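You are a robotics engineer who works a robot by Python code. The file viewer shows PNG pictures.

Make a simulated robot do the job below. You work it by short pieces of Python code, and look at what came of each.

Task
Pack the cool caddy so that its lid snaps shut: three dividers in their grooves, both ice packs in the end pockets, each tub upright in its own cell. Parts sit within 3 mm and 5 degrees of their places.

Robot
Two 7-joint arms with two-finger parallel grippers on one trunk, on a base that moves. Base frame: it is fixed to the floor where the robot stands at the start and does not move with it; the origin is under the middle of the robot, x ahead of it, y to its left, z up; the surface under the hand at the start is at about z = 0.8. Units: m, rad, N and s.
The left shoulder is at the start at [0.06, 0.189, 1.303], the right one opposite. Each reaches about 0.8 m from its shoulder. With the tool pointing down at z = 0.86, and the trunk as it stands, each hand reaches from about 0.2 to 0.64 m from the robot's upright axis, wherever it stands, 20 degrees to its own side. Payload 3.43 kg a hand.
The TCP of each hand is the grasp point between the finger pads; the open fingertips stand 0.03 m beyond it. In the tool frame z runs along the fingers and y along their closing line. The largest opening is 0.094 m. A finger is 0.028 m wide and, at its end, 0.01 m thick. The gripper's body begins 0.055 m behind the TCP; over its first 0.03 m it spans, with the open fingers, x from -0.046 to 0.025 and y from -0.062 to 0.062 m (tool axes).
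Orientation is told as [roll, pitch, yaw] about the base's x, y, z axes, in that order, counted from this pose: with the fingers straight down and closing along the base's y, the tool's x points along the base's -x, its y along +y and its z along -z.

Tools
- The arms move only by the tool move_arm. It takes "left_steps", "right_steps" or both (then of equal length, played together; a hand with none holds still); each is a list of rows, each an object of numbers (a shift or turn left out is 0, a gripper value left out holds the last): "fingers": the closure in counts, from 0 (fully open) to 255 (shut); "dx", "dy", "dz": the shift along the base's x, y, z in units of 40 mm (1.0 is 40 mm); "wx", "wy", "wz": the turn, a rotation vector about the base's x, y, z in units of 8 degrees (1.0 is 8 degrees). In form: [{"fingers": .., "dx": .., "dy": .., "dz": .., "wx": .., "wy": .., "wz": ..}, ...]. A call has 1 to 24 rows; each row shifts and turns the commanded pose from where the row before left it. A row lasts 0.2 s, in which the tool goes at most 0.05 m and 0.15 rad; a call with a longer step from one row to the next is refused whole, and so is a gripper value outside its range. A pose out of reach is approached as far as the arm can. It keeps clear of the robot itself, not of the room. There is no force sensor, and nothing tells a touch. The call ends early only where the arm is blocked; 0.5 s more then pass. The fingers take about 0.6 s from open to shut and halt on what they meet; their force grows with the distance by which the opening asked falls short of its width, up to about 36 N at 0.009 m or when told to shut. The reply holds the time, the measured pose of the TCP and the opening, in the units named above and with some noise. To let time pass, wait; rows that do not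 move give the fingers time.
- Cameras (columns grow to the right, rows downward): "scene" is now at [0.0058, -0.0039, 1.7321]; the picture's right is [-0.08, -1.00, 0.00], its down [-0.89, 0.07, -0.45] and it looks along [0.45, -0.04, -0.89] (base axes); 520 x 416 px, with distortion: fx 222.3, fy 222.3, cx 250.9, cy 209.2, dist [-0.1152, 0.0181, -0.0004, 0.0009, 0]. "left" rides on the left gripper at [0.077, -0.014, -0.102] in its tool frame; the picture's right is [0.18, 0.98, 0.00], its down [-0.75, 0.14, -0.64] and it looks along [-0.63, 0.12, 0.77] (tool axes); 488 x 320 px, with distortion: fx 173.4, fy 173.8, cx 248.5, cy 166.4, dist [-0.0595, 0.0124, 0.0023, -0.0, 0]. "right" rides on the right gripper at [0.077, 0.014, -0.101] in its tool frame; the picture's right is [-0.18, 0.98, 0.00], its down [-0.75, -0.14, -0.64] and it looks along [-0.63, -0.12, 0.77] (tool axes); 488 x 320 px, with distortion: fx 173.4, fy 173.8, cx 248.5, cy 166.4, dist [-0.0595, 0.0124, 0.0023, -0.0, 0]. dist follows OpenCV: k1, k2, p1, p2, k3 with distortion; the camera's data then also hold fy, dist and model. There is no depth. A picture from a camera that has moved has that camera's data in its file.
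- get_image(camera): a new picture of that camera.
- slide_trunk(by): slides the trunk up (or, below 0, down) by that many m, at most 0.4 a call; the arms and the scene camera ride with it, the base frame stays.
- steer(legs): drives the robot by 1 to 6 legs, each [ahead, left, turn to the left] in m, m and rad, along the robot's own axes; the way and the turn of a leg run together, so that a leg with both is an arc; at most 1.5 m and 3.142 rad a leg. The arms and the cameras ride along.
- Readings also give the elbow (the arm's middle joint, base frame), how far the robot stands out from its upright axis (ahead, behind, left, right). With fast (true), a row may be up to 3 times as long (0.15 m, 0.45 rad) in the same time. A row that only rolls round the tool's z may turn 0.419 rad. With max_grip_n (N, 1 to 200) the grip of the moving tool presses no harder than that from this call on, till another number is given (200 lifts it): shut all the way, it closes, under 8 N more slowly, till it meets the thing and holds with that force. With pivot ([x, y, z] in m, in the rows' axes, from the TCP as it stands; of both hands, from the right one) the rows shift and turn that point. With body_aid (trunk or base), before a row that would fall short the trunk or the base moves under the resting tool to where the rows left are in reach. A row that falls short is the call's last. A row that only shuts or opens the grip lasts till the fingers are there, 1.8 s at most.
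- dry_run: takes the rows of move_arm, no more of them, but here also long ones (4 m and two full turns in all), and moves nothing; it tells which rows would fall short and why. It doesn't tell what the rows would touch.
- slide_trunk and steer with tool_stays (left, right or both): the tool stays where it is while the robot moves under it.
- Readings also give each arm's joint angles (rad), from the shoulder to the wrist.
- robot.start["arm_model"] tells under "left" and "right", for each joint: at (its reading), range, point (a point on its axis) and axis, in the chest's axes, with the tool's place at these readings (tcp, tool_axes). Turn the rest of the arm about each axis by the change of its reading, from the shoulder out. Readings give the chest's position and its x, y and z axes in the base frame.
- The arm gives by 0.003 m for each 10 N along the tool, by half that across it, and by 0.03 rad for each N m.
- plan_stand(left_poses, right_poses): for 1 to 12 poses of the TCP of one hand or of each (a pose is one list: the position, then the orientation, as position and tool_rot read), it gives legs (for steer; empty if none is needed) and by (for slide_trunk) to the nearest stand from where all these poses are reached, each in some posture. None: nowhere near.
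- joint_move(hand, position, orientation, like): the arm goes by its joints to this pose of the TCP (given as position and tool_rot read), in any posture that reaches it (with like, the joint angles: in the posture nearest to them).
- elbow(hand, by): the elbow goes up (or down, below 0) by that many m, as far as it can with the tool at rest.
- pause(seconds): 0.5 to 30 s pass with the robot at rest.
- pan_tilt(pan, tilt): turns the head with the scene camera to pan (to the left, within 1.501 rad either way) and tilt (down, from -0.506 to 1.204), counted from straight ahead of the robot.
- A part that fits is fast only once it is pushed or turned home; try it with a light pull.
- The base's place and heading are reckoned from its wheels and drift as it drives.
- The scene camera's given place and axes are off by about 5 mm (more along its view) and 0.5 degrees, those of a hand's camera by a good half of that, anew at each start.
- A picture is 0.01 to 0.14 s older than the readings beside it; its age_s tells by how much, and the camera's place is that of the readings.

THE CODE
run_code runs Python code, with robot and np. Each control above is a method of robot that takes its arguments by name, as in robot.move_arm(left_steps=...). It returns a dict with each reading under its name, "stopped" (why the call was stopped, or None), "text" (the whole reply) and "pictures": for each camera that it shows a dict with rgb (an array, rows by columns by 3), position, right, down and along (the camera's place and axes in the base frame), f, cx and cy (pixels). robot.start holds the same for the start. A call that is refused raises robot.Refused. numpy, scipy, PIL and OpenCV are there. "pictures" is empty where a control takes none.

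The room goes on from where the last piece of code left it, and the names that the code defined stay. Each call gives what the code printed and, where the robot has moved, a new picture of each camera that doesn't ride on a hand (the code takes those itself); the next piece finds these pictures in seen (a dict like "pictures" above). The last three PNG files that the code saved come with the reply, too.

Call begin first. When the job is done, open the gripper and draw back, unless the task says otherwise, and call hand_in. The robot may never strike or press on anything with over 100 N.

Request:
begin()

```text
The code runs in /workdir/runs/start0.
time: 0.0
left_position: [0.3245, 0.4306, 1.1408]
left_tool_rot: [0.0, 0.002, 0.0]
left_gripper_width: 0.0941
left_joint angles: [0.74, 0.323, 0.375, 1.859, 0.0, 0.585, -0.74]
left_elbow: [0.1925, 0.3094, 1.5535]
right_position: [0.3212, -0.139, 1.121]
right_tool_rot: [-0.001, 0.002, 0.001]
right_gripper_width: 0.0939
right_joint angles: [-0.192, 0.054, 0.613, 2.1, 0.0, 0.377, 0.192]
right_elbow: [0.1869, -0.1632, 1.5669]
trunk travel left (down, up): [-0.875, 0.115]
robot x, y, heading: [0.0038, -0.0011, 0.001]
stands out: [0.38, 0.23, 0.493, 0.265]
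chest position: [0.0016, 0.0012, 1.3023]
chest axes: [[1.0, 0.0, -0.001], [0.0, 1.0, -0.0008], [0.001, 0.0008, 1.0]]
head pan, tilt: [-0.084, 1.105]
at 0 s; pictures: scene
```

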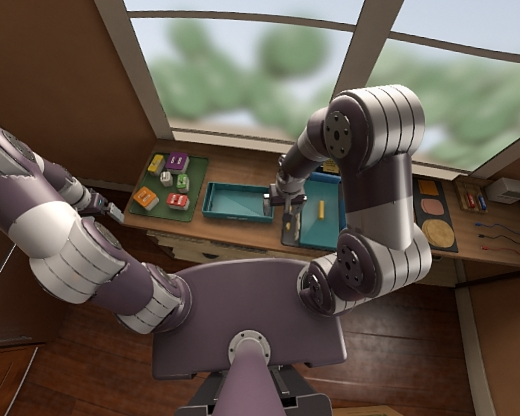

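```python
import cv2, time
from PIL import Image
print(robot.start.keys())
print(robot.start['arm_model'])
def save(p,name,s=2,crop=None):
    im=p['rgb']
    if crop: im=im[crop[1]:crop[3],crop[0]:crop[2]]
    im=cv2.resize(np.ascontiguousarray(im),None,fx=s,fy=s,interpolation=cv2.INTER_CUBIC)
    Image.fromarray(im).save(name)
r=robot.get_image(camera='scene'); print(r.keys(), r['text']); 
ps=r['pictures']['scene']; print({k:v for k,v in ps.items() if k!='rgb'})
save(ps,'s.png',4,(110,120,400,280))
pl=robot.get_image(camera='left')['pictures']['left']; save(pl,'l.png',2.5)
pr=robot.get_image(camera='right')['pictures']['right']; save(pr,'r.png',2.5)
print({k:v for k,v in pl.items() if k!='rgb'})
```

```text
dict_keys(['stopped', 'text', 'time', 'left_position', 'left_tool_rot', 'left_gripper_width', 'left_joint angles', 'left_elbow', 'right_position', 'right_tool_rot', 'right_gripper_width', 'right_joint angles', 'right_elbow', 'trunk travel left (down, up)', 'robot x, y, heading', 'stands out', 'chest position', 'chest axes', 'head pan, tilt', 'pictures', 'arm_model'])
{'left': {'at': [0.74019, 0.32306, 0.37559, 1.85808, 0.0, 0.58486, -0.74002], 'range': [[-2.25147, 2.25147], [-0.31416, 2.70526], [-0.45379, 1.65806], [0.03491, 2.56563], [-2.86234, 2.86234], [-2.00713, 0.95993], [-3.00197, 3.00197]], 'point': [[0.0588, 0.1878, -0.0994], [0.0587, 0.1877, 0.0006], [0.0958, 0.2216, 0.1512], [0.1907, 0.3083, 0.2506], [0.2474, 0.3601, 0.1977], [0.3225, 0.4287, 0.0445], [0.3225, 0.4287, -0.0255]], 'axis': [[-0.001, -0.0008, 1.0], [-0.6744, 0.7384, -0.0001], [-0.6744, 0.7384, -0.0001], [-0.6744, 0.7384, -0.0001], [-0.4084, -0.3729, 0.8332], [-0.6744, 0.7384, 0.0], [-0.0009, -0.0008, 1.0]], 'slides': [False, False, False, False, False, False, False], 'tcp': [0.3227, 0.4288, -0.1605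], 'tool_axes': [[-1.0, 0.0, -0.0009], [0.0, 1.0, 0.0008], [0.0009, 0.0008, -1.0]]}, 'right': {'at': [-0.19216, 0.05393, 0.61226, 2.09928, -0.00035, 0.37612, 0.19234], 'range': [[-2.25147, 2.25147], [-0.31416, 2.70526], [-0.45379, 1.65806], [0.03491, 2.56563], [-2.86234, 2.86234], [-2.00713, 0.95993], [-3.00197, 3.00197]], 'point': [[0.0588, -0.1898, -0.0997], [0.0587, -0.1899, 0.0003], [0.0669, -0.1884, 0.1588], [0.1899, -0.1646, 0.2624], [0.2529, -0.1523, 0.1947], [0.3194, -0.1392, 0.0237], [0.3194, -0.1392, -0.0463]], 'axis': [[0.001, 0.0008, -1.0], [-0.1909, 0.9816, 0.0006], [-0.1909, 0.9816, 0.0006], [-0.1909, 0.9816, 0.0006], [0.3616, 0.0709, -0.9297], [-0.1912, 0.9816, 0.0005], [0.001, 0.0007, -1.0]], 'slides': [False, False, False, False, False, False, False], 'tcp': [0.3196, -0.1391, -0.1813], 'tool_axes': [[-1.0, 0.0, -0.001], [0.0, 1.0, 0.0007], [0.001, 0.0007, -1.0]]}}
dict_keys(['stopped', 'text', 'taken', 'pictures']) taken
{'position': array([ 0.0058, -0.0039,  1.7321]), 'right': array([-8.280e-02, -9.966e-01,  9.000e-04]), 'down': array([-0.891 ,  0.0737, -0.4479]), 'along': array([ 0.4463, -0.0379, -0.8941]), 'f': 222.3, 'cx': 250.9, 'cy': 209.2, 'fy': 222.3, 'dist': array([-0.1152,  0.0181, -0.0004,  0.0009,  0.    ]), 'model': 'radial', 'age_s': 0.035}
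{'position': array([0.2472, 0.4149, 1.241 ]), 'right': array([-1.854e-01,  9.827e-01, -6.000e-04]), 'down': array([0.7543, 0.1427, 0.6409]), 'along': array([ 0.6298,  0.1184, -0.7677]), 'f': 173.4, 'cx': 248.5, 'cy': 166.4, 'fy': 173.8, 'dist': array([-0.0595,  0.0124,  0.0023, -0.    ,  0.    ]), 'model': 'radial', 'age_s': 0.04}
at 0 s; pictures: s.png, l.png, r.png
```

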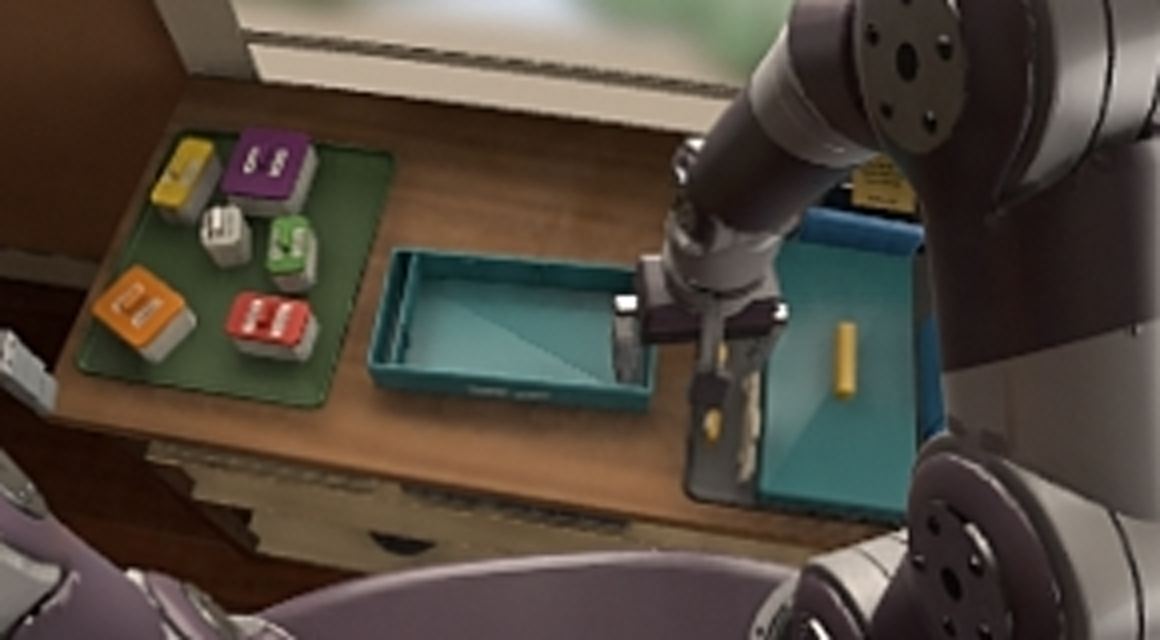

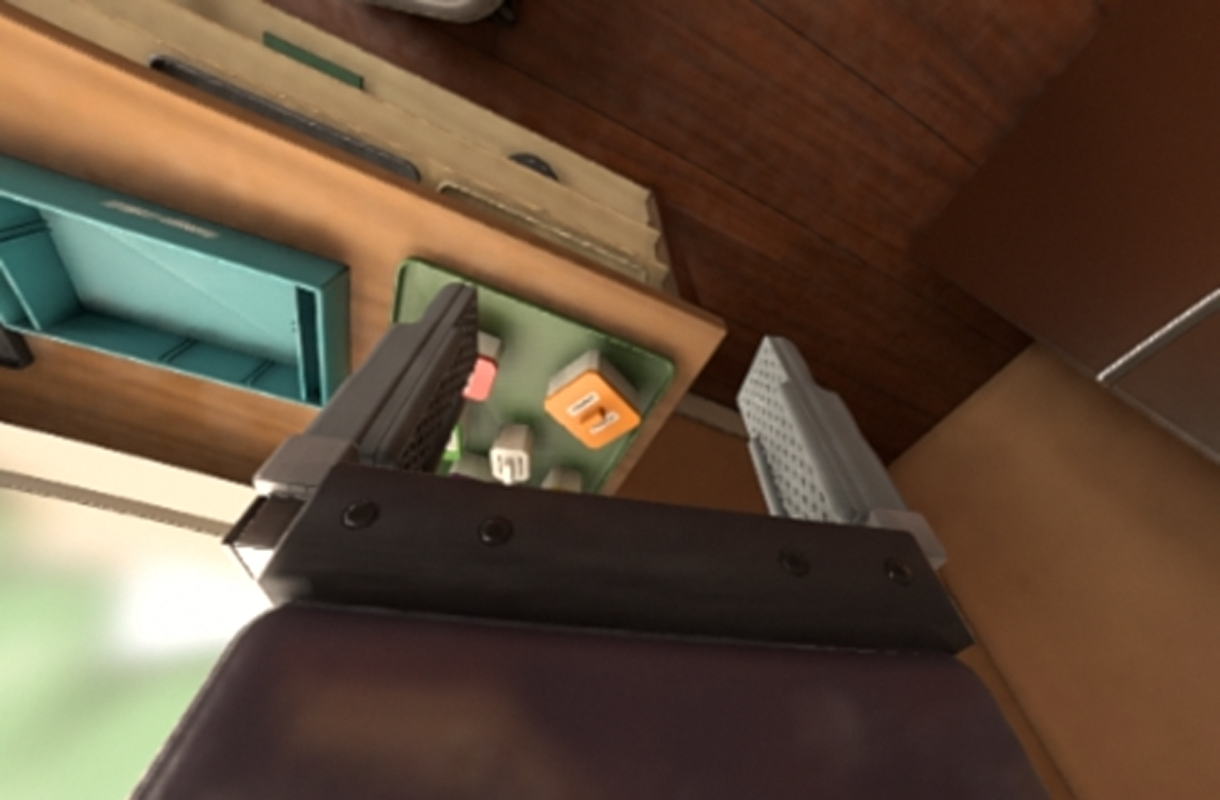

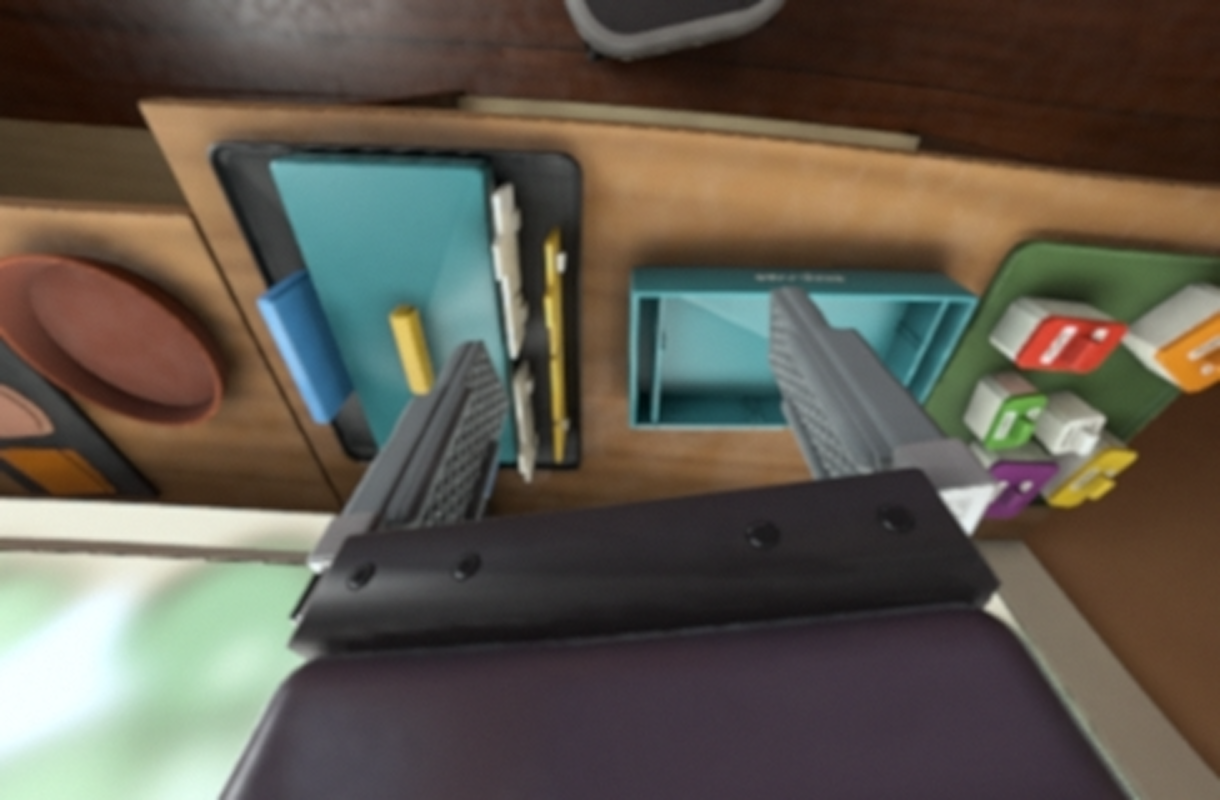

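```python
from scipy.spatial.transform import Rotation as Rot
def camR(p): return np.stack([p['right'],p['down'],p['along']],0)
def K(p): return np.array([[p['f'],0,p['cx']],[0,p['fy'],p['cy']],[0,0,1.]])
def proj(p,P):
    P=np.asarray(P,float); sh=P.shape[:-1]
    c=(P.reshape(-1,3)-p['position'])@camR(p).T
    z=np.maximum(c[:,2],1e-4); x=c[:,0]/z; y=c[:,1]/z
    k1,k2,p1,p2,k3=p['dist']; r2=x*x+y*y
    f=1+k1*r2+k2*r2**2+k3*r2**3
    u=p['f']*(x*f+2*p1*x*y+p2*(r2+2*x*x))+p['cx']; v=p['fy']*(y*f+p1*(r2+2*y*y)+2*p2*x*y)+p['cy']
    bad=(c[:,2]<=1e-3)|(r2>5)
    u[bad]=-1e4; v[bad]=-1e4
    return np.stack([u,v],-1).reshape(*sh,2)
def ray(p,uv):
    uv=np.asarray(uv,float).reshape(-1,1,2)
    n=cv2.undistortPointsIter(uv,K(p),np.asarray(p['dist'],float),None,None,(3,100,1e-10)).reshape(-1,2)
    d=np.c_[n,np.ones(len(n))]@camR(p)
    return d/np.linalg.norm(d,axis=1,keepdims=True)
def back(p,uv,z):
    d=ray(p,uv); t=(z-p['position'][2])/d[:,2]
    return (p['position']+d*t[:,None]).squeeze()
def tri(obs):
    A=np.zeros((3,3));b=np.zeros(3)
    for p,uv in obs:
        d=ray(p,uv)[0];M=np.eye(3)-np.outer(d,d);A+=M;b+=M@p['position']
    X=np.linalg.solve(A,b)
    return X,[np.round(proj(p,X)-np.array(uv),1) for p,uv in obs]
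def ortho(p,z,xr,yr,res=0.0005,name=None,grid=0.02,gain=1.0,lines=False):
    # up = +x, left = +y
    xs=np.arange(xr[1],xr[0],-res); ys=np.arange(yr[1],yr[0],-res)
    X,Y=np.meshgrid(xs,ys,indexing='ij')
    uv=proj(p,np.stack([X,Y,np.full_like(X,z)],-1)).astype(np.float32)
    im=cv2.remap(np.ascontiguousarray(p['rgb']),uv[...,0],uv[...,1],cv2.INTER_CUBIC)
    if gain!=1: im=np.clip(255*(im/255.)**(1/gain),0,255).astype(np.uint8)
    if grid:
        for gx in np.arange(np.ceil(xr[0]/grid),np.floor(xr[1]/grid)+1)*grid:
            r=int(round((xr[1]-gx)/res)); cv2.line(im,(0,r),(8,r),(255,255,0),1); cv2.putText(im,'%.3g'%gx,(10,r+4),0,0.4,(255,255,0),1)
            for gy in np.arange(np.ceil(yr[0]/grid),np.floor(yr[1]/grid)+1)*grid:
                c=int(round((yr[1]-gy)/res)); cv2.circle(im,(c,r),1,(255,0,255),-1)
        for gy in np.arange(np.ceil(yr[0]/grid),np.floor(yr[1]/grid)+1)*grid:
            c=int(round((yr[1]-gy)/res)); cv2.line(im,(c,0),(c,8),(255,255,0),1); cv2.putText(im,'%.3g'%round(gy,4),(c-14,20),0,0.4,(255,255,0),1)
    if name: Image.fromarray(im).save(name)
    return im
def pic(c): return robot.get_image(camera=c)['pictures'][c]
ortho(ps,0.8,(0.15,0.7),(-0.6,0.55),0.001,'o1.png',0.05)
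ortho(pr,0.8,(0.15,0.7),(-0.6,0.55),0.001,'o2.png',0.05)
```

```text
at 0 s; pictures: o1.png, o2.png
```

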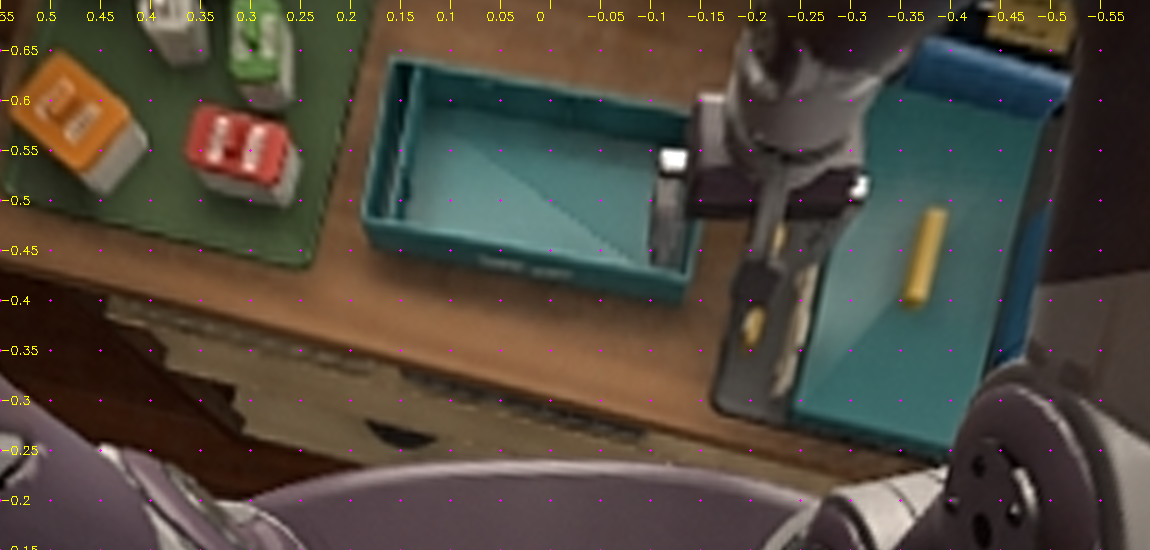

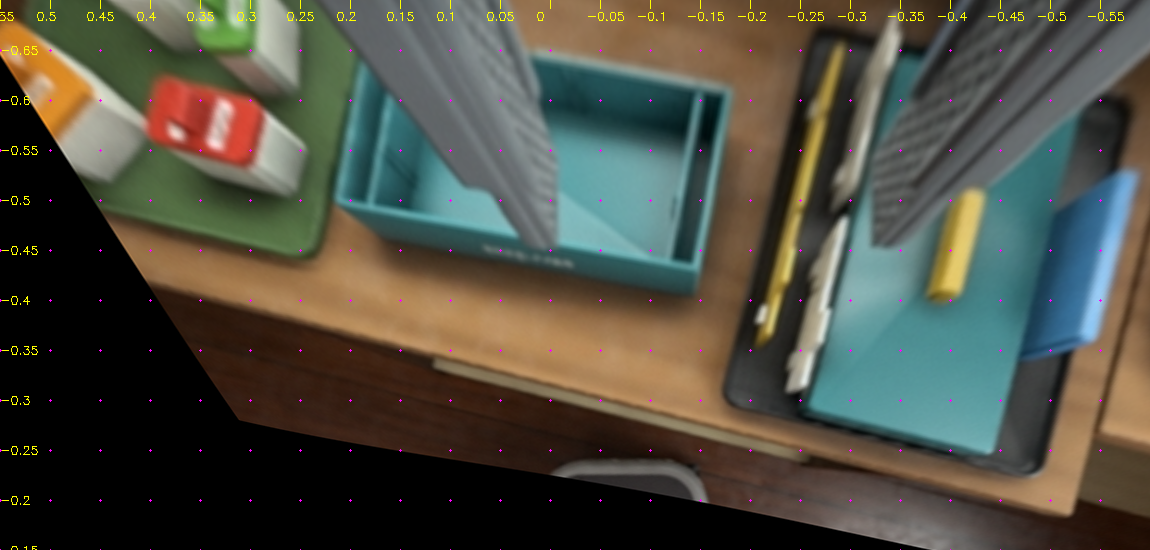

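```python
R0=np.diag([-1.,1,-1])
def RT(rpy): return Rot.from_euler('xyz',rpy).as_matrix()@R0
def RY(yaw_deg,pitch_deg=0,roll_deg=0): return RT(np.radians([roll_deg,pitch_deg,yaw_deg]))
def rpy(R): return Rot.from_matrix(R@R0).as_euler('xyz')
S=dict(robot.start)
def upd(r):
    for k,v in r.items():
        if k not in('pictures',): S[k]=v
    return r
def pose(h): return np.array(S[h+'_position']),RT(S[h+'_tool_rot'])
def st(h=None):
    for hh in ([h] if h else ['left','right']):
        print(hh,np.round(S[hh+'_position'],4),np.round(np.degrees(S[hh+'_tool_rot']),2),'w',S[hh+'_gripper_width'],'q',S[hh+'_joint angles'])
    print('base',S['robot x, y, heading'],'chest',S['chest position'],'t',S['time'],'stopped',S.get('stopped'))
def mkrows(dp,rv,step=0.04,astep=0.13,n=None):
    if n is None: n=max(1,int(np.ceil(max(np.linalg.norm(dp)/step,np.linalg.norm(rv)/astep))))
    d=np.asarray(dp)/n/0.04; w=np.degrees(np.asarray(rv))/n/8
    return [dict(dx=float(d[0]),dy=float(d[1]),dz=float(d[2]),wx=float(w[0]),wy=float(w[1]),wz=float(w[2])) for _ in range(n)]
def play(h,rows,**kw):
    for i in range(0,len(rows),24):
        r=upd(robot.move_arm(**{h+'_steps':rows[i:i+24]},**kw))
        if r['stopped']: print('STOPPED',r['stopped']); break
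    return r
def rowsto(h,p=None,R=None,step=0.04,astep=0.13):
    p0,Rc=pose(h)
    dp=np.zeros(3) if p is None else np.asarray(p,float)-p0
    rv=np.zeros(3) if R is None else Rot.from_matrix(R@Rc.T).as_rotvec()
    return mkrows(dp,rv,step,astep)
def goto(h,p=None,R=None,step=0.04,astep=0.13,**kw):
    return play(h,rowsto(h,p,R,step,astep),**kw)
def rel(h,dp=(0,0,0),rv=(0,0,0),step=0.04,astep=0.13,**kw):
    return play(h,mkrows(np.array(dp,float),np.radians(np.array(rv,float)),step,astep),**kw)
def dry(h,p=None,R=None):
    rows=rowsto(h,p,R,0.2,0.5); r=robot.dry_run(**{h+'_steps':rows}); print(r['text']); return r
r=dry('right',[0.40,-0.35,1.10],RY(-14))
r=dry('left',[0.48,0.10,1.05],RY(-14))
r=robot.plan_stand(left_poses=[[0.75,0.45,0.87,0,0,-0.25],[0.5,0.05,0.86,0,0,-0.25]]); print(r['text'])
```

```text
every row is in reach
every row is in reach
legs: [[0.075, 0.375, 0.0], [0.0, 0.0, -1.047]]
by: -0.2
at 0 s; pictures: scene
```

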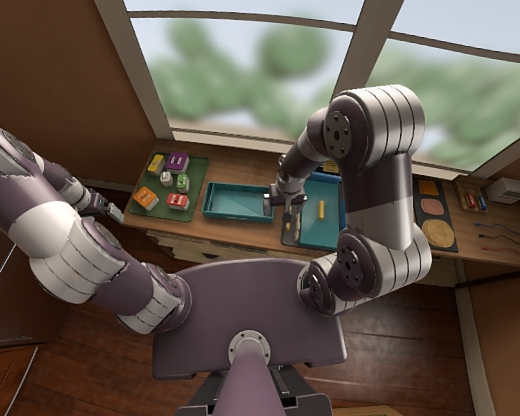

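```python
def show(p,name,s=2.5,crop=None,gain=1.0):
    im=p['rgb']
    if crop: im=im[crop[1]:crop[3],crop[0]:crop[2]]
    im=cv2.resize(np.ascontiguousarray(im),None,fx=s,fy=s,interpolation=cv2.INTER_CUBIC)
    if gain!=1: im=np.clip(255*(im/255.)**(1/gain),0,255).astype(np.uint8)
    Image.fromarray(im).save(name)
def showr(p,name,s=2.5):
    im=cv2.resize(np.ascontiguousarray(p['rgb'][::-1,::-1]),None,fx=s,fy=s,interpolation=cv2.INTER_CUBIC)
    Image.fromarray(im).save(name)
goto('right',[0.45,-0.37,1.05],RY(-14,15))
goto('left',[0.50,0.05,1.03],RY(-14,15))
st()
P={}
P['r1']=pic('right');P['l1']=pic('left')
show(P['r1'],'r.png');show(P['l1'],'l.png')
```

```text
left [0.4944 0.0642 1.0383] [  0.06  14.44 -13.58] w 0.0941 q [-0.276, 1.04, 0.152, 1.239, 0.01, 0.958, 0.031]
right [ 0.4519 -0.3691  1.0509] [  0.29  15.13 -13.92] w 0.0939 q [0.412, 0.869, 0.349, 1.234, -0.049, 0.946, -0.134]
base [0.0038, -0.0011, 0.001] chest [0.0034, -0.0014, 1.3121] t 5.7 stopped None
at 6 s; pictures: scene, r.png, l.png
```

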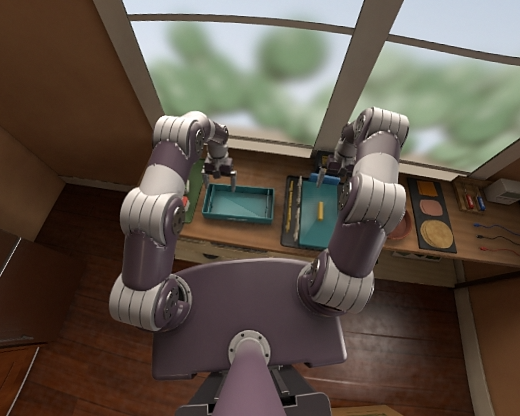

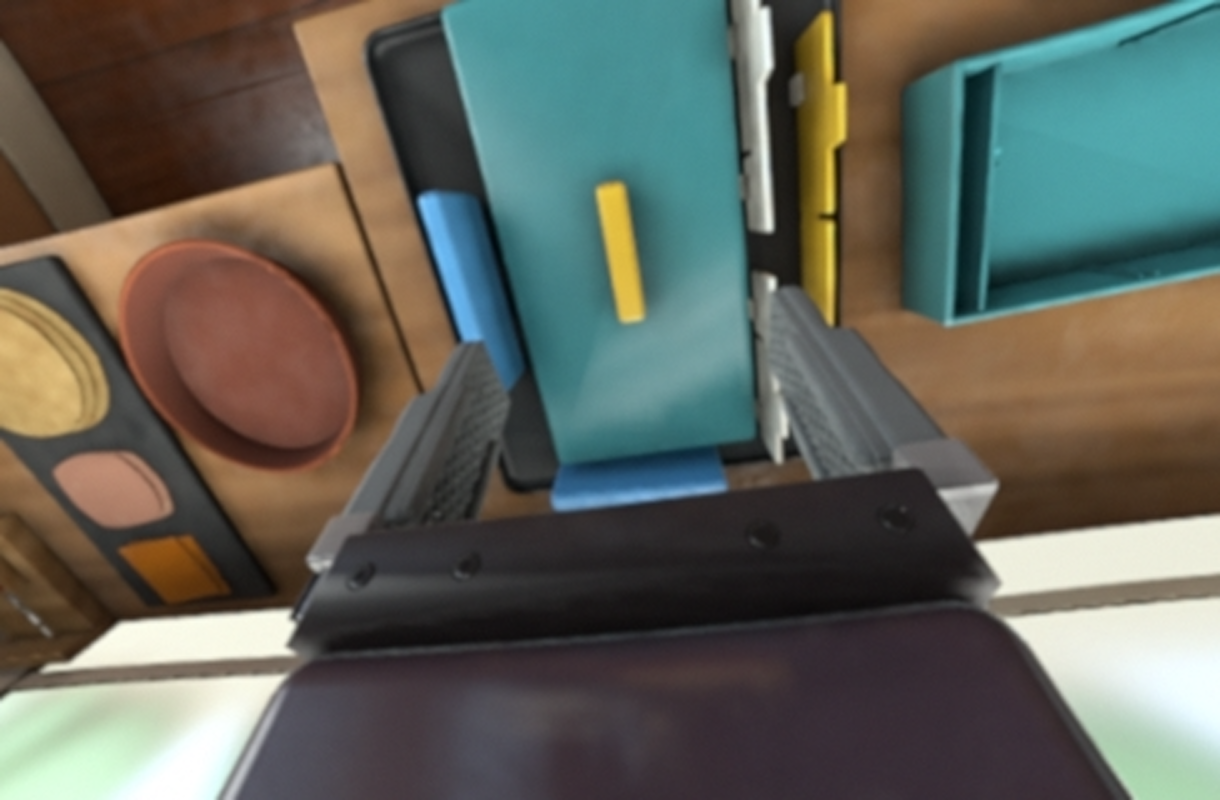

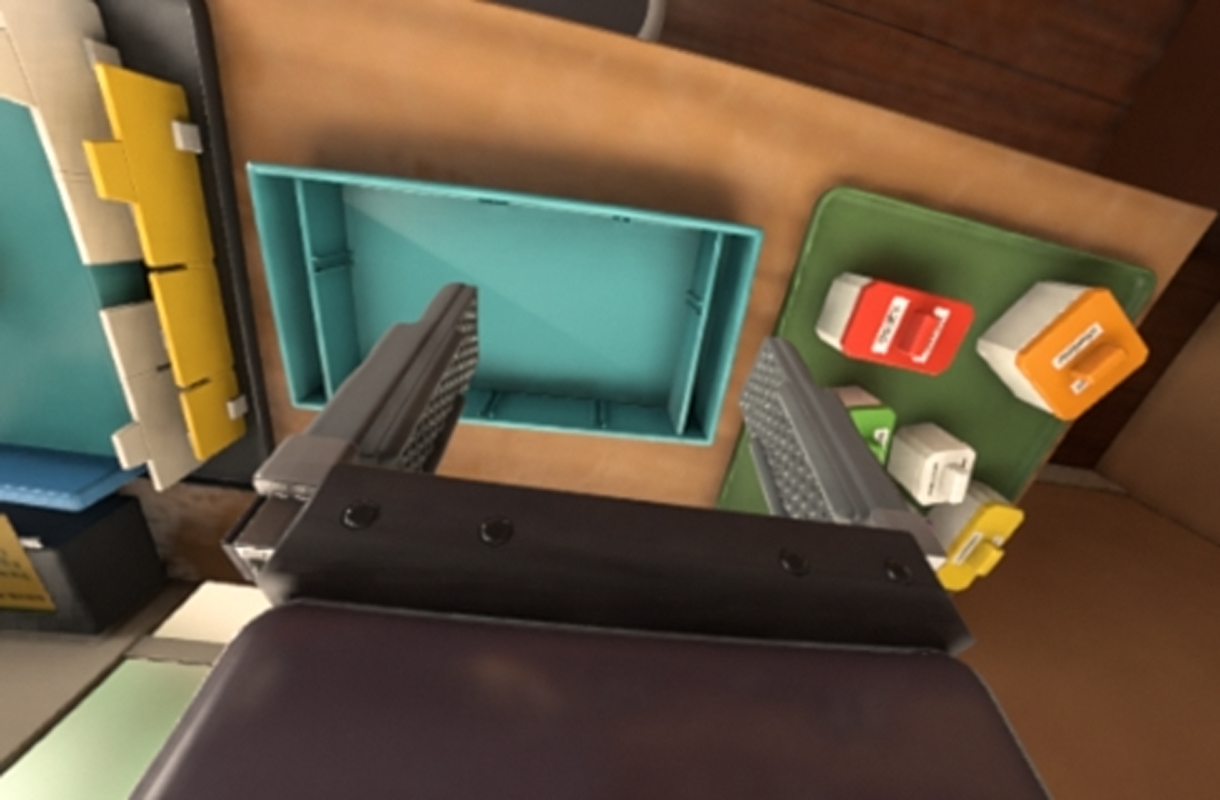

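```python
r=upd(robot.slide_trunk(by=-0.15,tool_stays='both')); print(r['text'])
ps=pic('scene'); show(ps,'s.png',2.5)
```

```text
time: 6.5
left_position: [0.4946, 0.0642, 1.0385]
left_tool_rot: [0.001, 0.252, -0.237]
left_gripper_width: 0.0941
left_joint angles: [-0.276, 1.052, 0.117, 1.264, 0.01, 0.958, 0.031]
left_elbow: [0.3493, 0.1062, 1.4203]
left hand out of reach, approached as far as the arm can: row 1
right_position: [0.4523, -0.3691, 1.051]
right_tool_rot: [0.005, 0.264, -0.243]
right_gripper_width: 0.0939
right_joint angles: [0.412, 0.845, 0.393, 1.201, -0.049, 0.96, -0.134]
right_elbow: [0.32, -0.3029, 1.433]
trunk travel left (down, up): [-0.872, 0.118]
robot x, y, heading: [0.0038, -0.0011, 0.001]
stands out: [0.596, 0.23, 0.268, 0.437]
chest position: [0.003, -0.0005, 1.3107]
chest axes: [[1.0, 0.0, -0.0024], [0.0, 1.0, 0.001], [0.0024, -0.001, 1.0]]
head pan, tilt: [-0.084, 1.105]
at 6 s; pictures: scene, s.png
```

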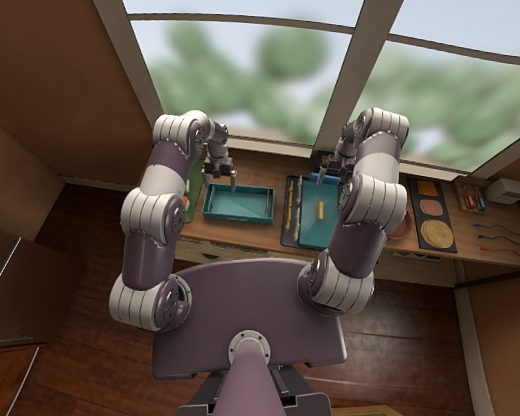

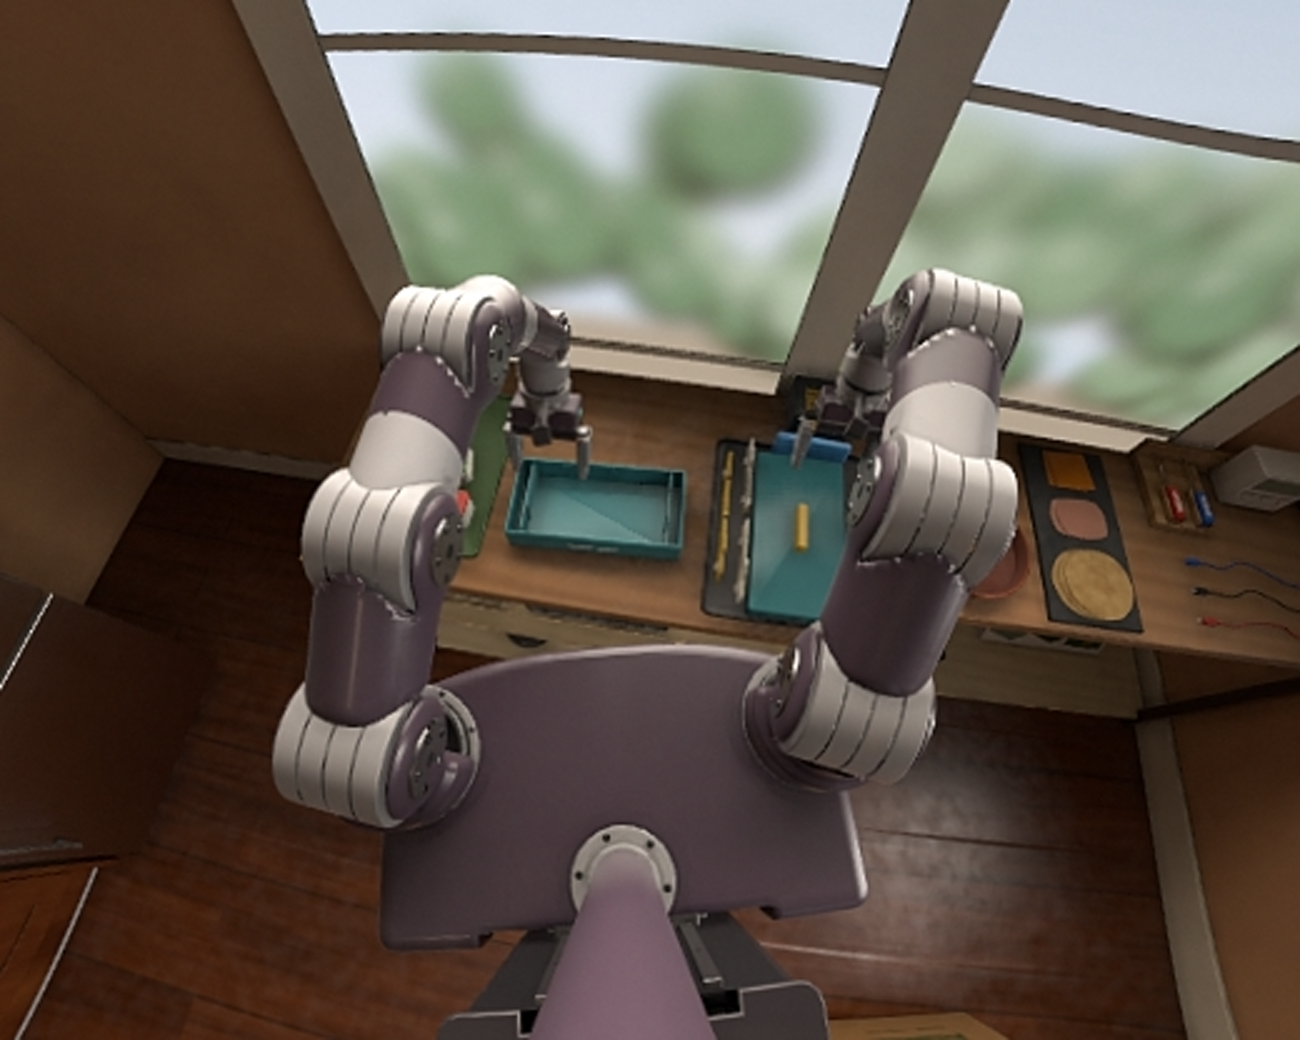

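```python
goto('left',[0.36,0.10,1.05],RY(-14,10))
goto('right',[0.33,-0.25,1.08],RY(-14,15))
st()
P['r2']=pic('right');P['l2']=pic('left')
show(P['r2'],'r.png');show(P['l2'],'l.png')
```

```text
left [0.3579 0.0998 1.049 ] [ -0.06   9.68 -13.81] w 0.0941 q [-0.283, 0.592, 0.387, 1.895, 0.021, 0.436, 0.019]
right [ 0.3254 -0.2488  1.082 ] [ -0.06  14.78 -13.92] w 0.0939 q [0.22, 0.309, 0.658, 1.833, 0.009, 0.597, 0.016]
base [0.0038, -0.0011, 0.001] chest [0.002, -0.0007, 1.3097] t 10.0 stopped None
at 10 s; pictures: scene, r.png, l.png
```

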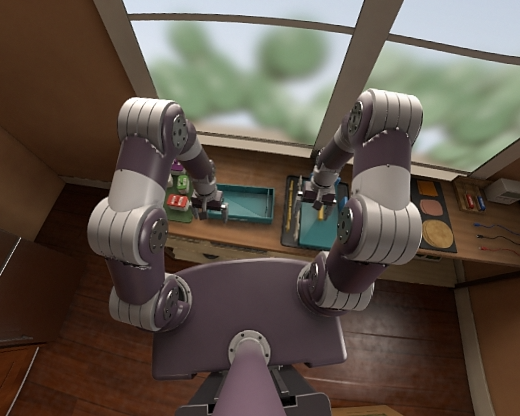

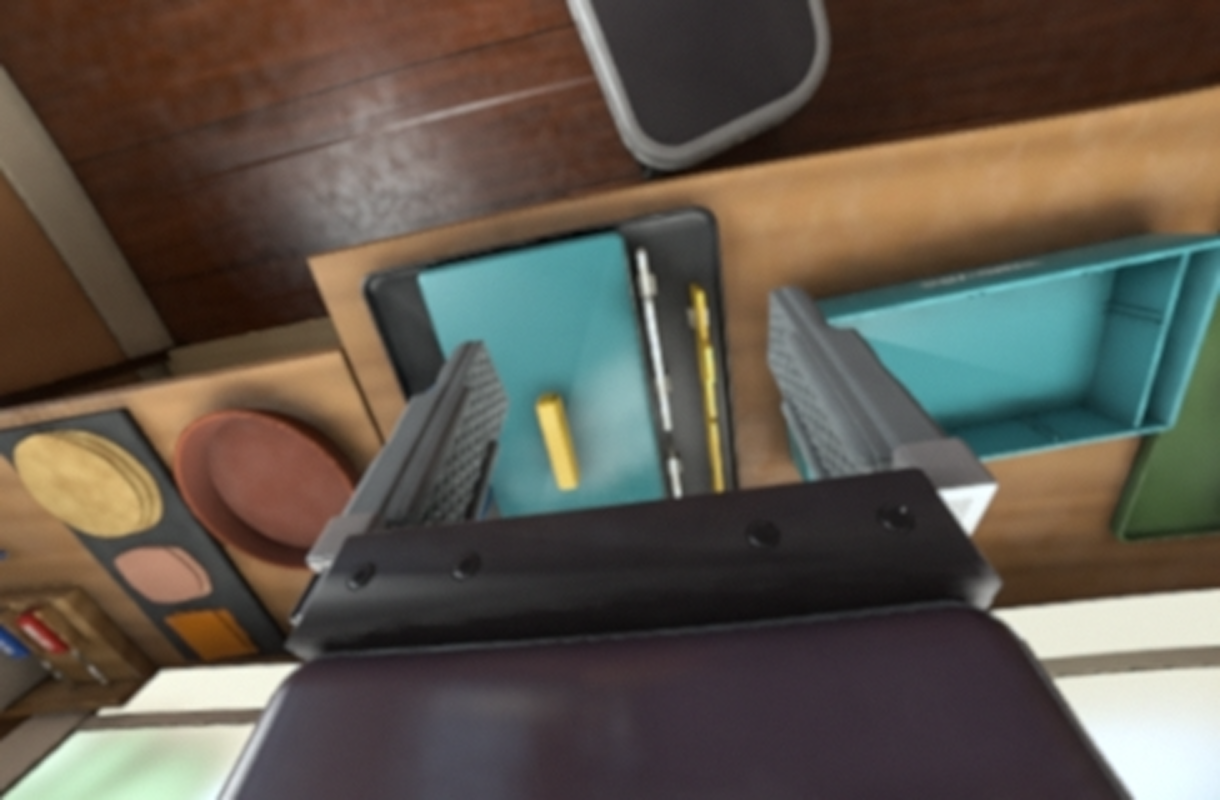

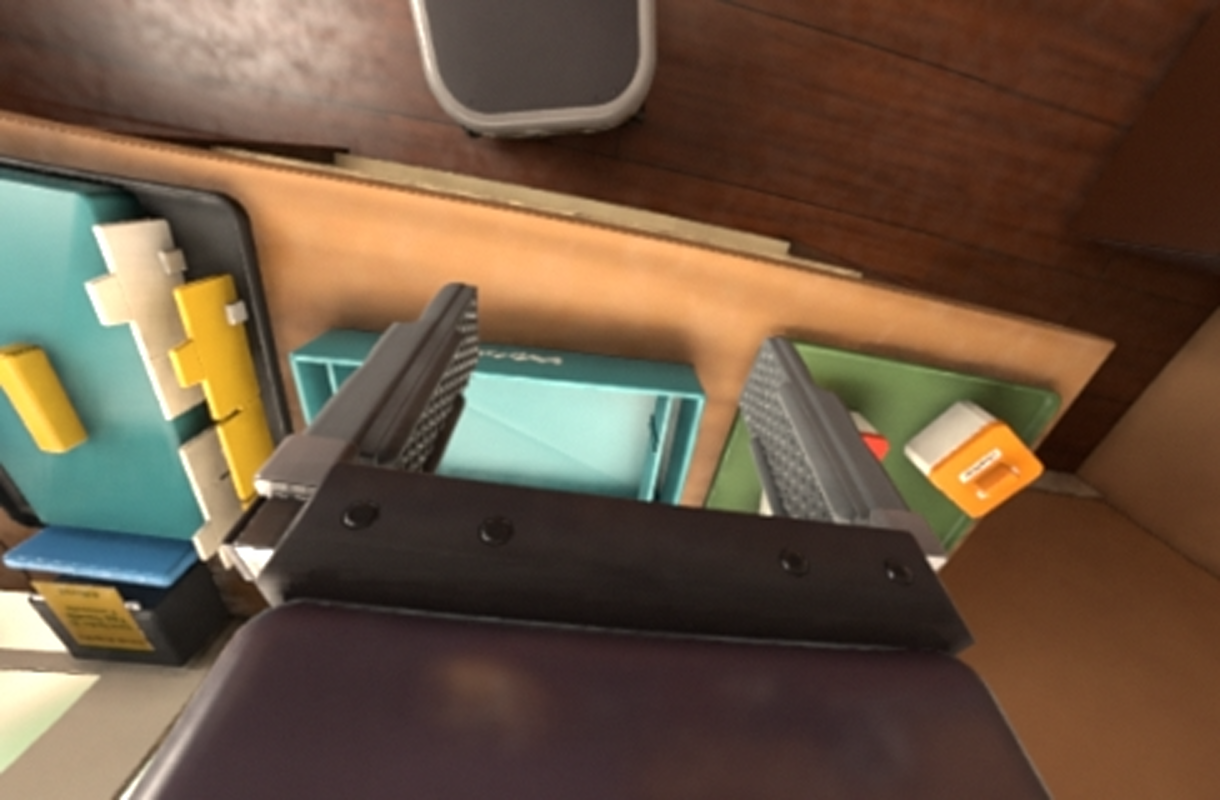

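```python
def u(x,y,s=2.5,o=(0,0)): return ((x+0.5)/s-0.5+o[0],(y+0.5)/s-0.5+o[1])
print('counter right corner',tri([(P['r1'],u(293,21)),(P['r2'],u(307,258)),(pr,u(138,100))]))
print('counter left corner',tri([(P['l1'],u(1217,210)),(P['l2'],u(1114,343)),(pl,u(726,321))]))
print('caddy NL',tri([(P['l1'],u(763,231)),(P['l2'],u(705,396)),(pl,u(322,290)),(pr,u(977,298))]))
print('caddy NR',tri([(P['l1'],u(247,163)),(P['l2'],u(290,354)),(P['r1'],u(952,64)),(pr,u(632,291))]))
print('caddy FR',tri([(P['l1'],u(294,406)),(P['r1'],u(947,325)),(pr,u(631,429))]))
print('caddy FL',tri([(P['l1'],u(711,444)),(P['r2'],u(1172,429)),(pl,u(322,406))]))
a=ortho(P['l2'],0.25,(-0.1,0.5),(-0.4,0.4),0.001,'o1.png',0.05)
a=ortho(P['r2'],0.25,(-0.1,0.5),(-0.4,0.4),0.001,'o2.png',0.05)
```

```text
counter right corner (array([ 0.18366894, -0.51763306,  0.80072554]), [array([-1.1, -0.3]), array([ 0.7, -0.1]), array([0.1, 0.2])])
counter left corner (array([0.45822814, 0.57501843, 0.79775931]), [array([-0.2, -1.5]), array([-0.3, -1.7]), array([-0.1,  2.5])])
caddy NL (array([0.46033893, 0.16509208, 0.85976379]), [array([0.3, 0.1]), array([0.1, 0. ]), array([-0.2,  0.5]), array([-0.2, -0.7])])
caddy NR (array([ 0.4019489 , -0.14499167,  0.86013875]), [array([0.7, 1.1]), array([0.3, 0.6]), array([ 0.3, -1.8]), array([-0.5, -0.2])])
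caddy FR (array([ 0.55746842, -0.17261949,  0.86326821]), [array([0.1, 1.1]), array([ 0.4, -0.6]), array([-0.3, -0.4])])
caddy FL (array([0.6107112 , 0.1323512 , 0.86443882]), [array([-0.8, -0.4]), array([-0.9, -2. ]), array([-0.1,  1.9])])
at 10 s; pictures: o1.png, o2.png
```

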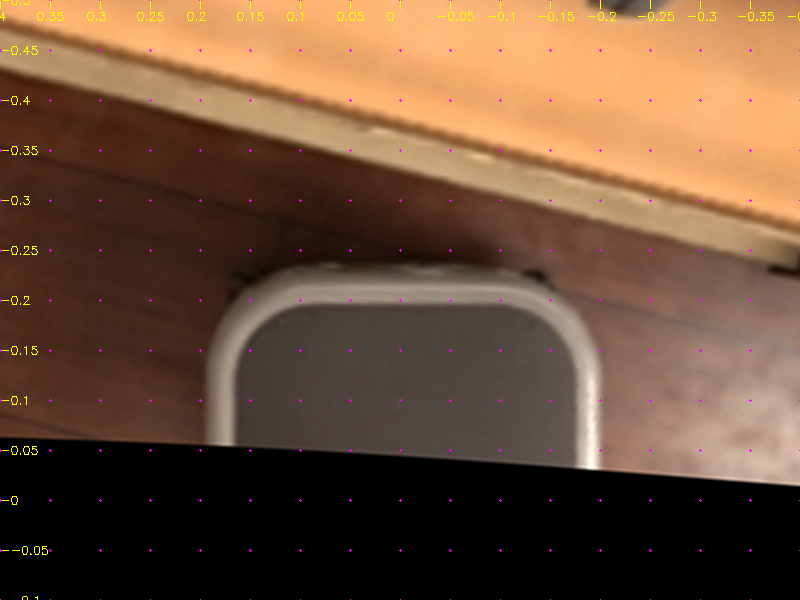

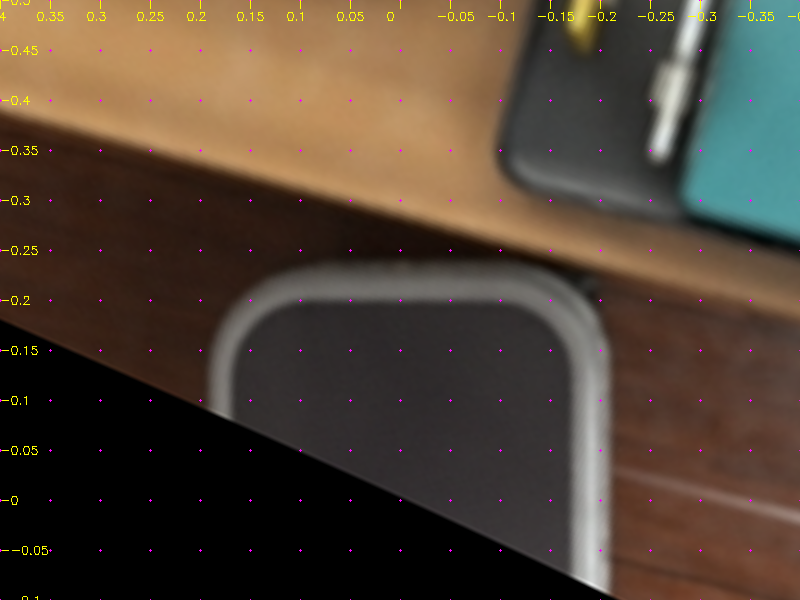

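```python
print(back(ps,[(88,270),(70,345),(60,177)],0.0))
r=upd(robot.steer(legs=[[0,0,-0.247],[0.0,0.10,0],[0.03,0,0]])); print(r['text'])
P['l3']=pic('left');P['r3']=pic('right')
show(P['r3'],'r.png');show(P['l3'],'l.png')
```

```text
[[ 0.4266778   1.30853382  0.        ]
 [-0.13756455  1.35532272  0.        ]
 [ 1.41528011  1.88711644  0.        ]]
time: 13.1
left_position: [0.4278, 0.0999, 1.0469]
left_tool_rot: [-0.003, 0.176, -0.487]
left_gripper_width: 0.0941
left_joint angles: [-0.284, 0.593, 0.387, 1.894, 0.017, 0.438, 0.023]
left_elbow: [0.3653, 0.1387, 1.5006]
right_position: [0.312, -0.2285, 1.0805]
right_tool_rot: [-0.001, 0.26, -0.486]
right_gripper_width: 0.0939
right_joint angles: [0.22, 0.311, 0.658, 1.831, 0.009, 0.599, 0.016]
right_elbow: [0.2462, -0.195, 1.5248]
trunk travel left (down, up): [-0.883, 0.107]
robot x, y, heading: [0.0507, 0.0888, -0.243]
stands out: [0.444, 0.261, 0.27, 0.315]
chest position: [0.0569, 0.0885, 1.3105]
chest axes: [[0.9704, -0.2415, -0.0034], [0.2415, 0.9704, 0.0001], [0.0033, -0.0009, 1.0]]
head pan, tilt: [-0.084, 1.105]
at 13 s; pictures: scene, r.png, l.png
```

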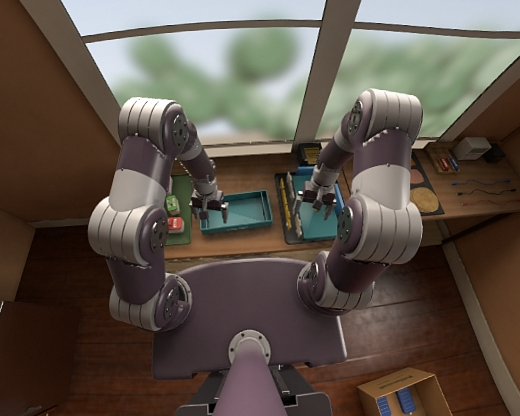

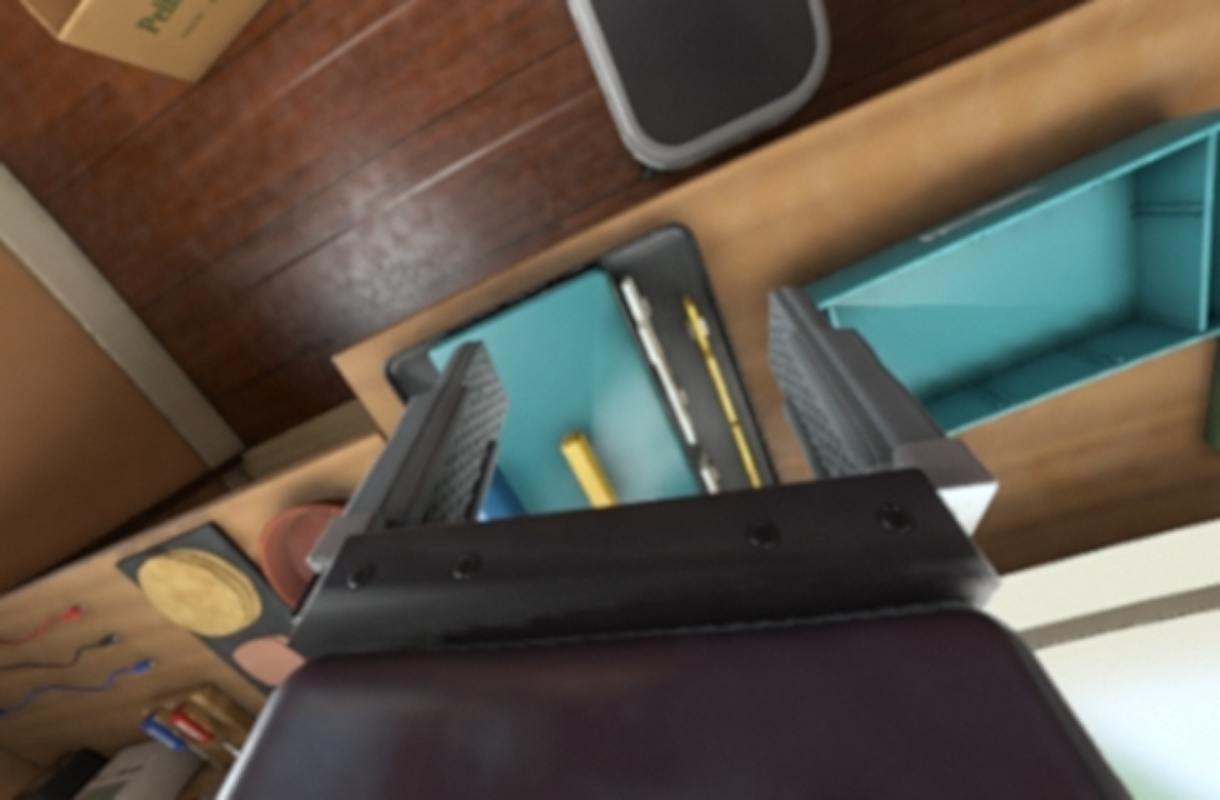

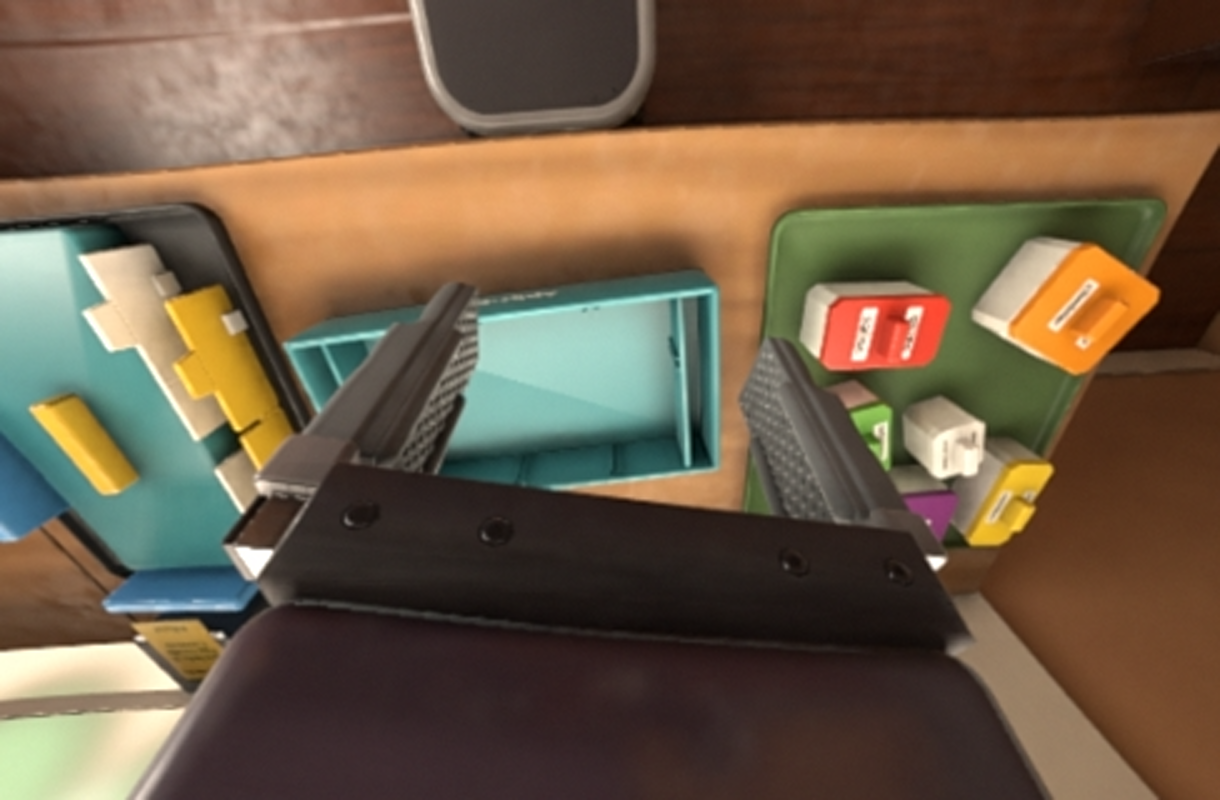

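```python
r=upd(robot.slide_trunk(by=-0.08,tool_stays='both')); print(r['stopped'])
def grip(h,c,**kw): return play(h,[dict(fingers=c)],**kw)
def snap(h,n=3):
    ims=[];
    for i in range(n):
        p=pic(h); ims.append(p)
    q=dict(ims[-1]); q['rgb']=np.clip(np.mean([i['rgb'].astype(float) for i in ims],0)+0.5,0,255).astype(np.uint8)
    for k in('position','right','down','along'): q[k]=np.mean([i[k] for i in ims],0)
    q['spread']=np.std([i['position'] for i in ims],0)
    U,_,Vt=np.linalg.svd(camR(q)); Rm=U@Vt; q['right'],q['down'],q['along']=Rm
    q['hand']=h; q['tcp'],q['Rt']=pose(h) if h!='scene' else (None,None)
    return q
def ok(h,p,R):
    r=robot.dry_run(**{h+'_steps':rowsto(h,p,R,0.2,0.5)}); return r['text'].startswith('every row'),r['text']
CY=-10.6
C0=np.array([0.507,-0.005,0.0])
def cf(a,b,z,c=None,yaw=None):
    c=C0 if c is None else c; t=np.radians(CY if yaw is None else yaw)
    return np.array([c[0]+a*np.cos(t)-b*np.sin(t),c[1]+a*np.sin(t)+b*np.cos(t),z])
grip('left',255);grip('right',255)
goto('right',[0.30,-0.33,1.08],RY(-14,0))
goto('left',cf(0.04,0.0,0.98),RY(CY,8))
st()
VL=[snap('left')]
print(VL[0]['spread'])
show(VL[-1],'l.png')
```

```text
None
left [ 0.5459 -0.0124  0.9808] [  0.06   7.79 -10.43] w 0.0 q [-0.344, 0.948, 0.197, 1.25, 0.068, 0.873, 0.358]
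right [ 0.2985 -0.3314  1.0845] [ -0.23  -0.17 -13.98] w 0.0002 q [0.517, 0.077, 0.6, 1.866, -0.005, 0.592, -0.513]
base [0.0506, 0.0888, -0.243] chest [0.0538, 0.0893, 1.2335] t 19.2 stopped None
[5.55111512e-17 0.00000000e+00 0.00000000e+00]
at 19 s; pictures: scene, l.png
```

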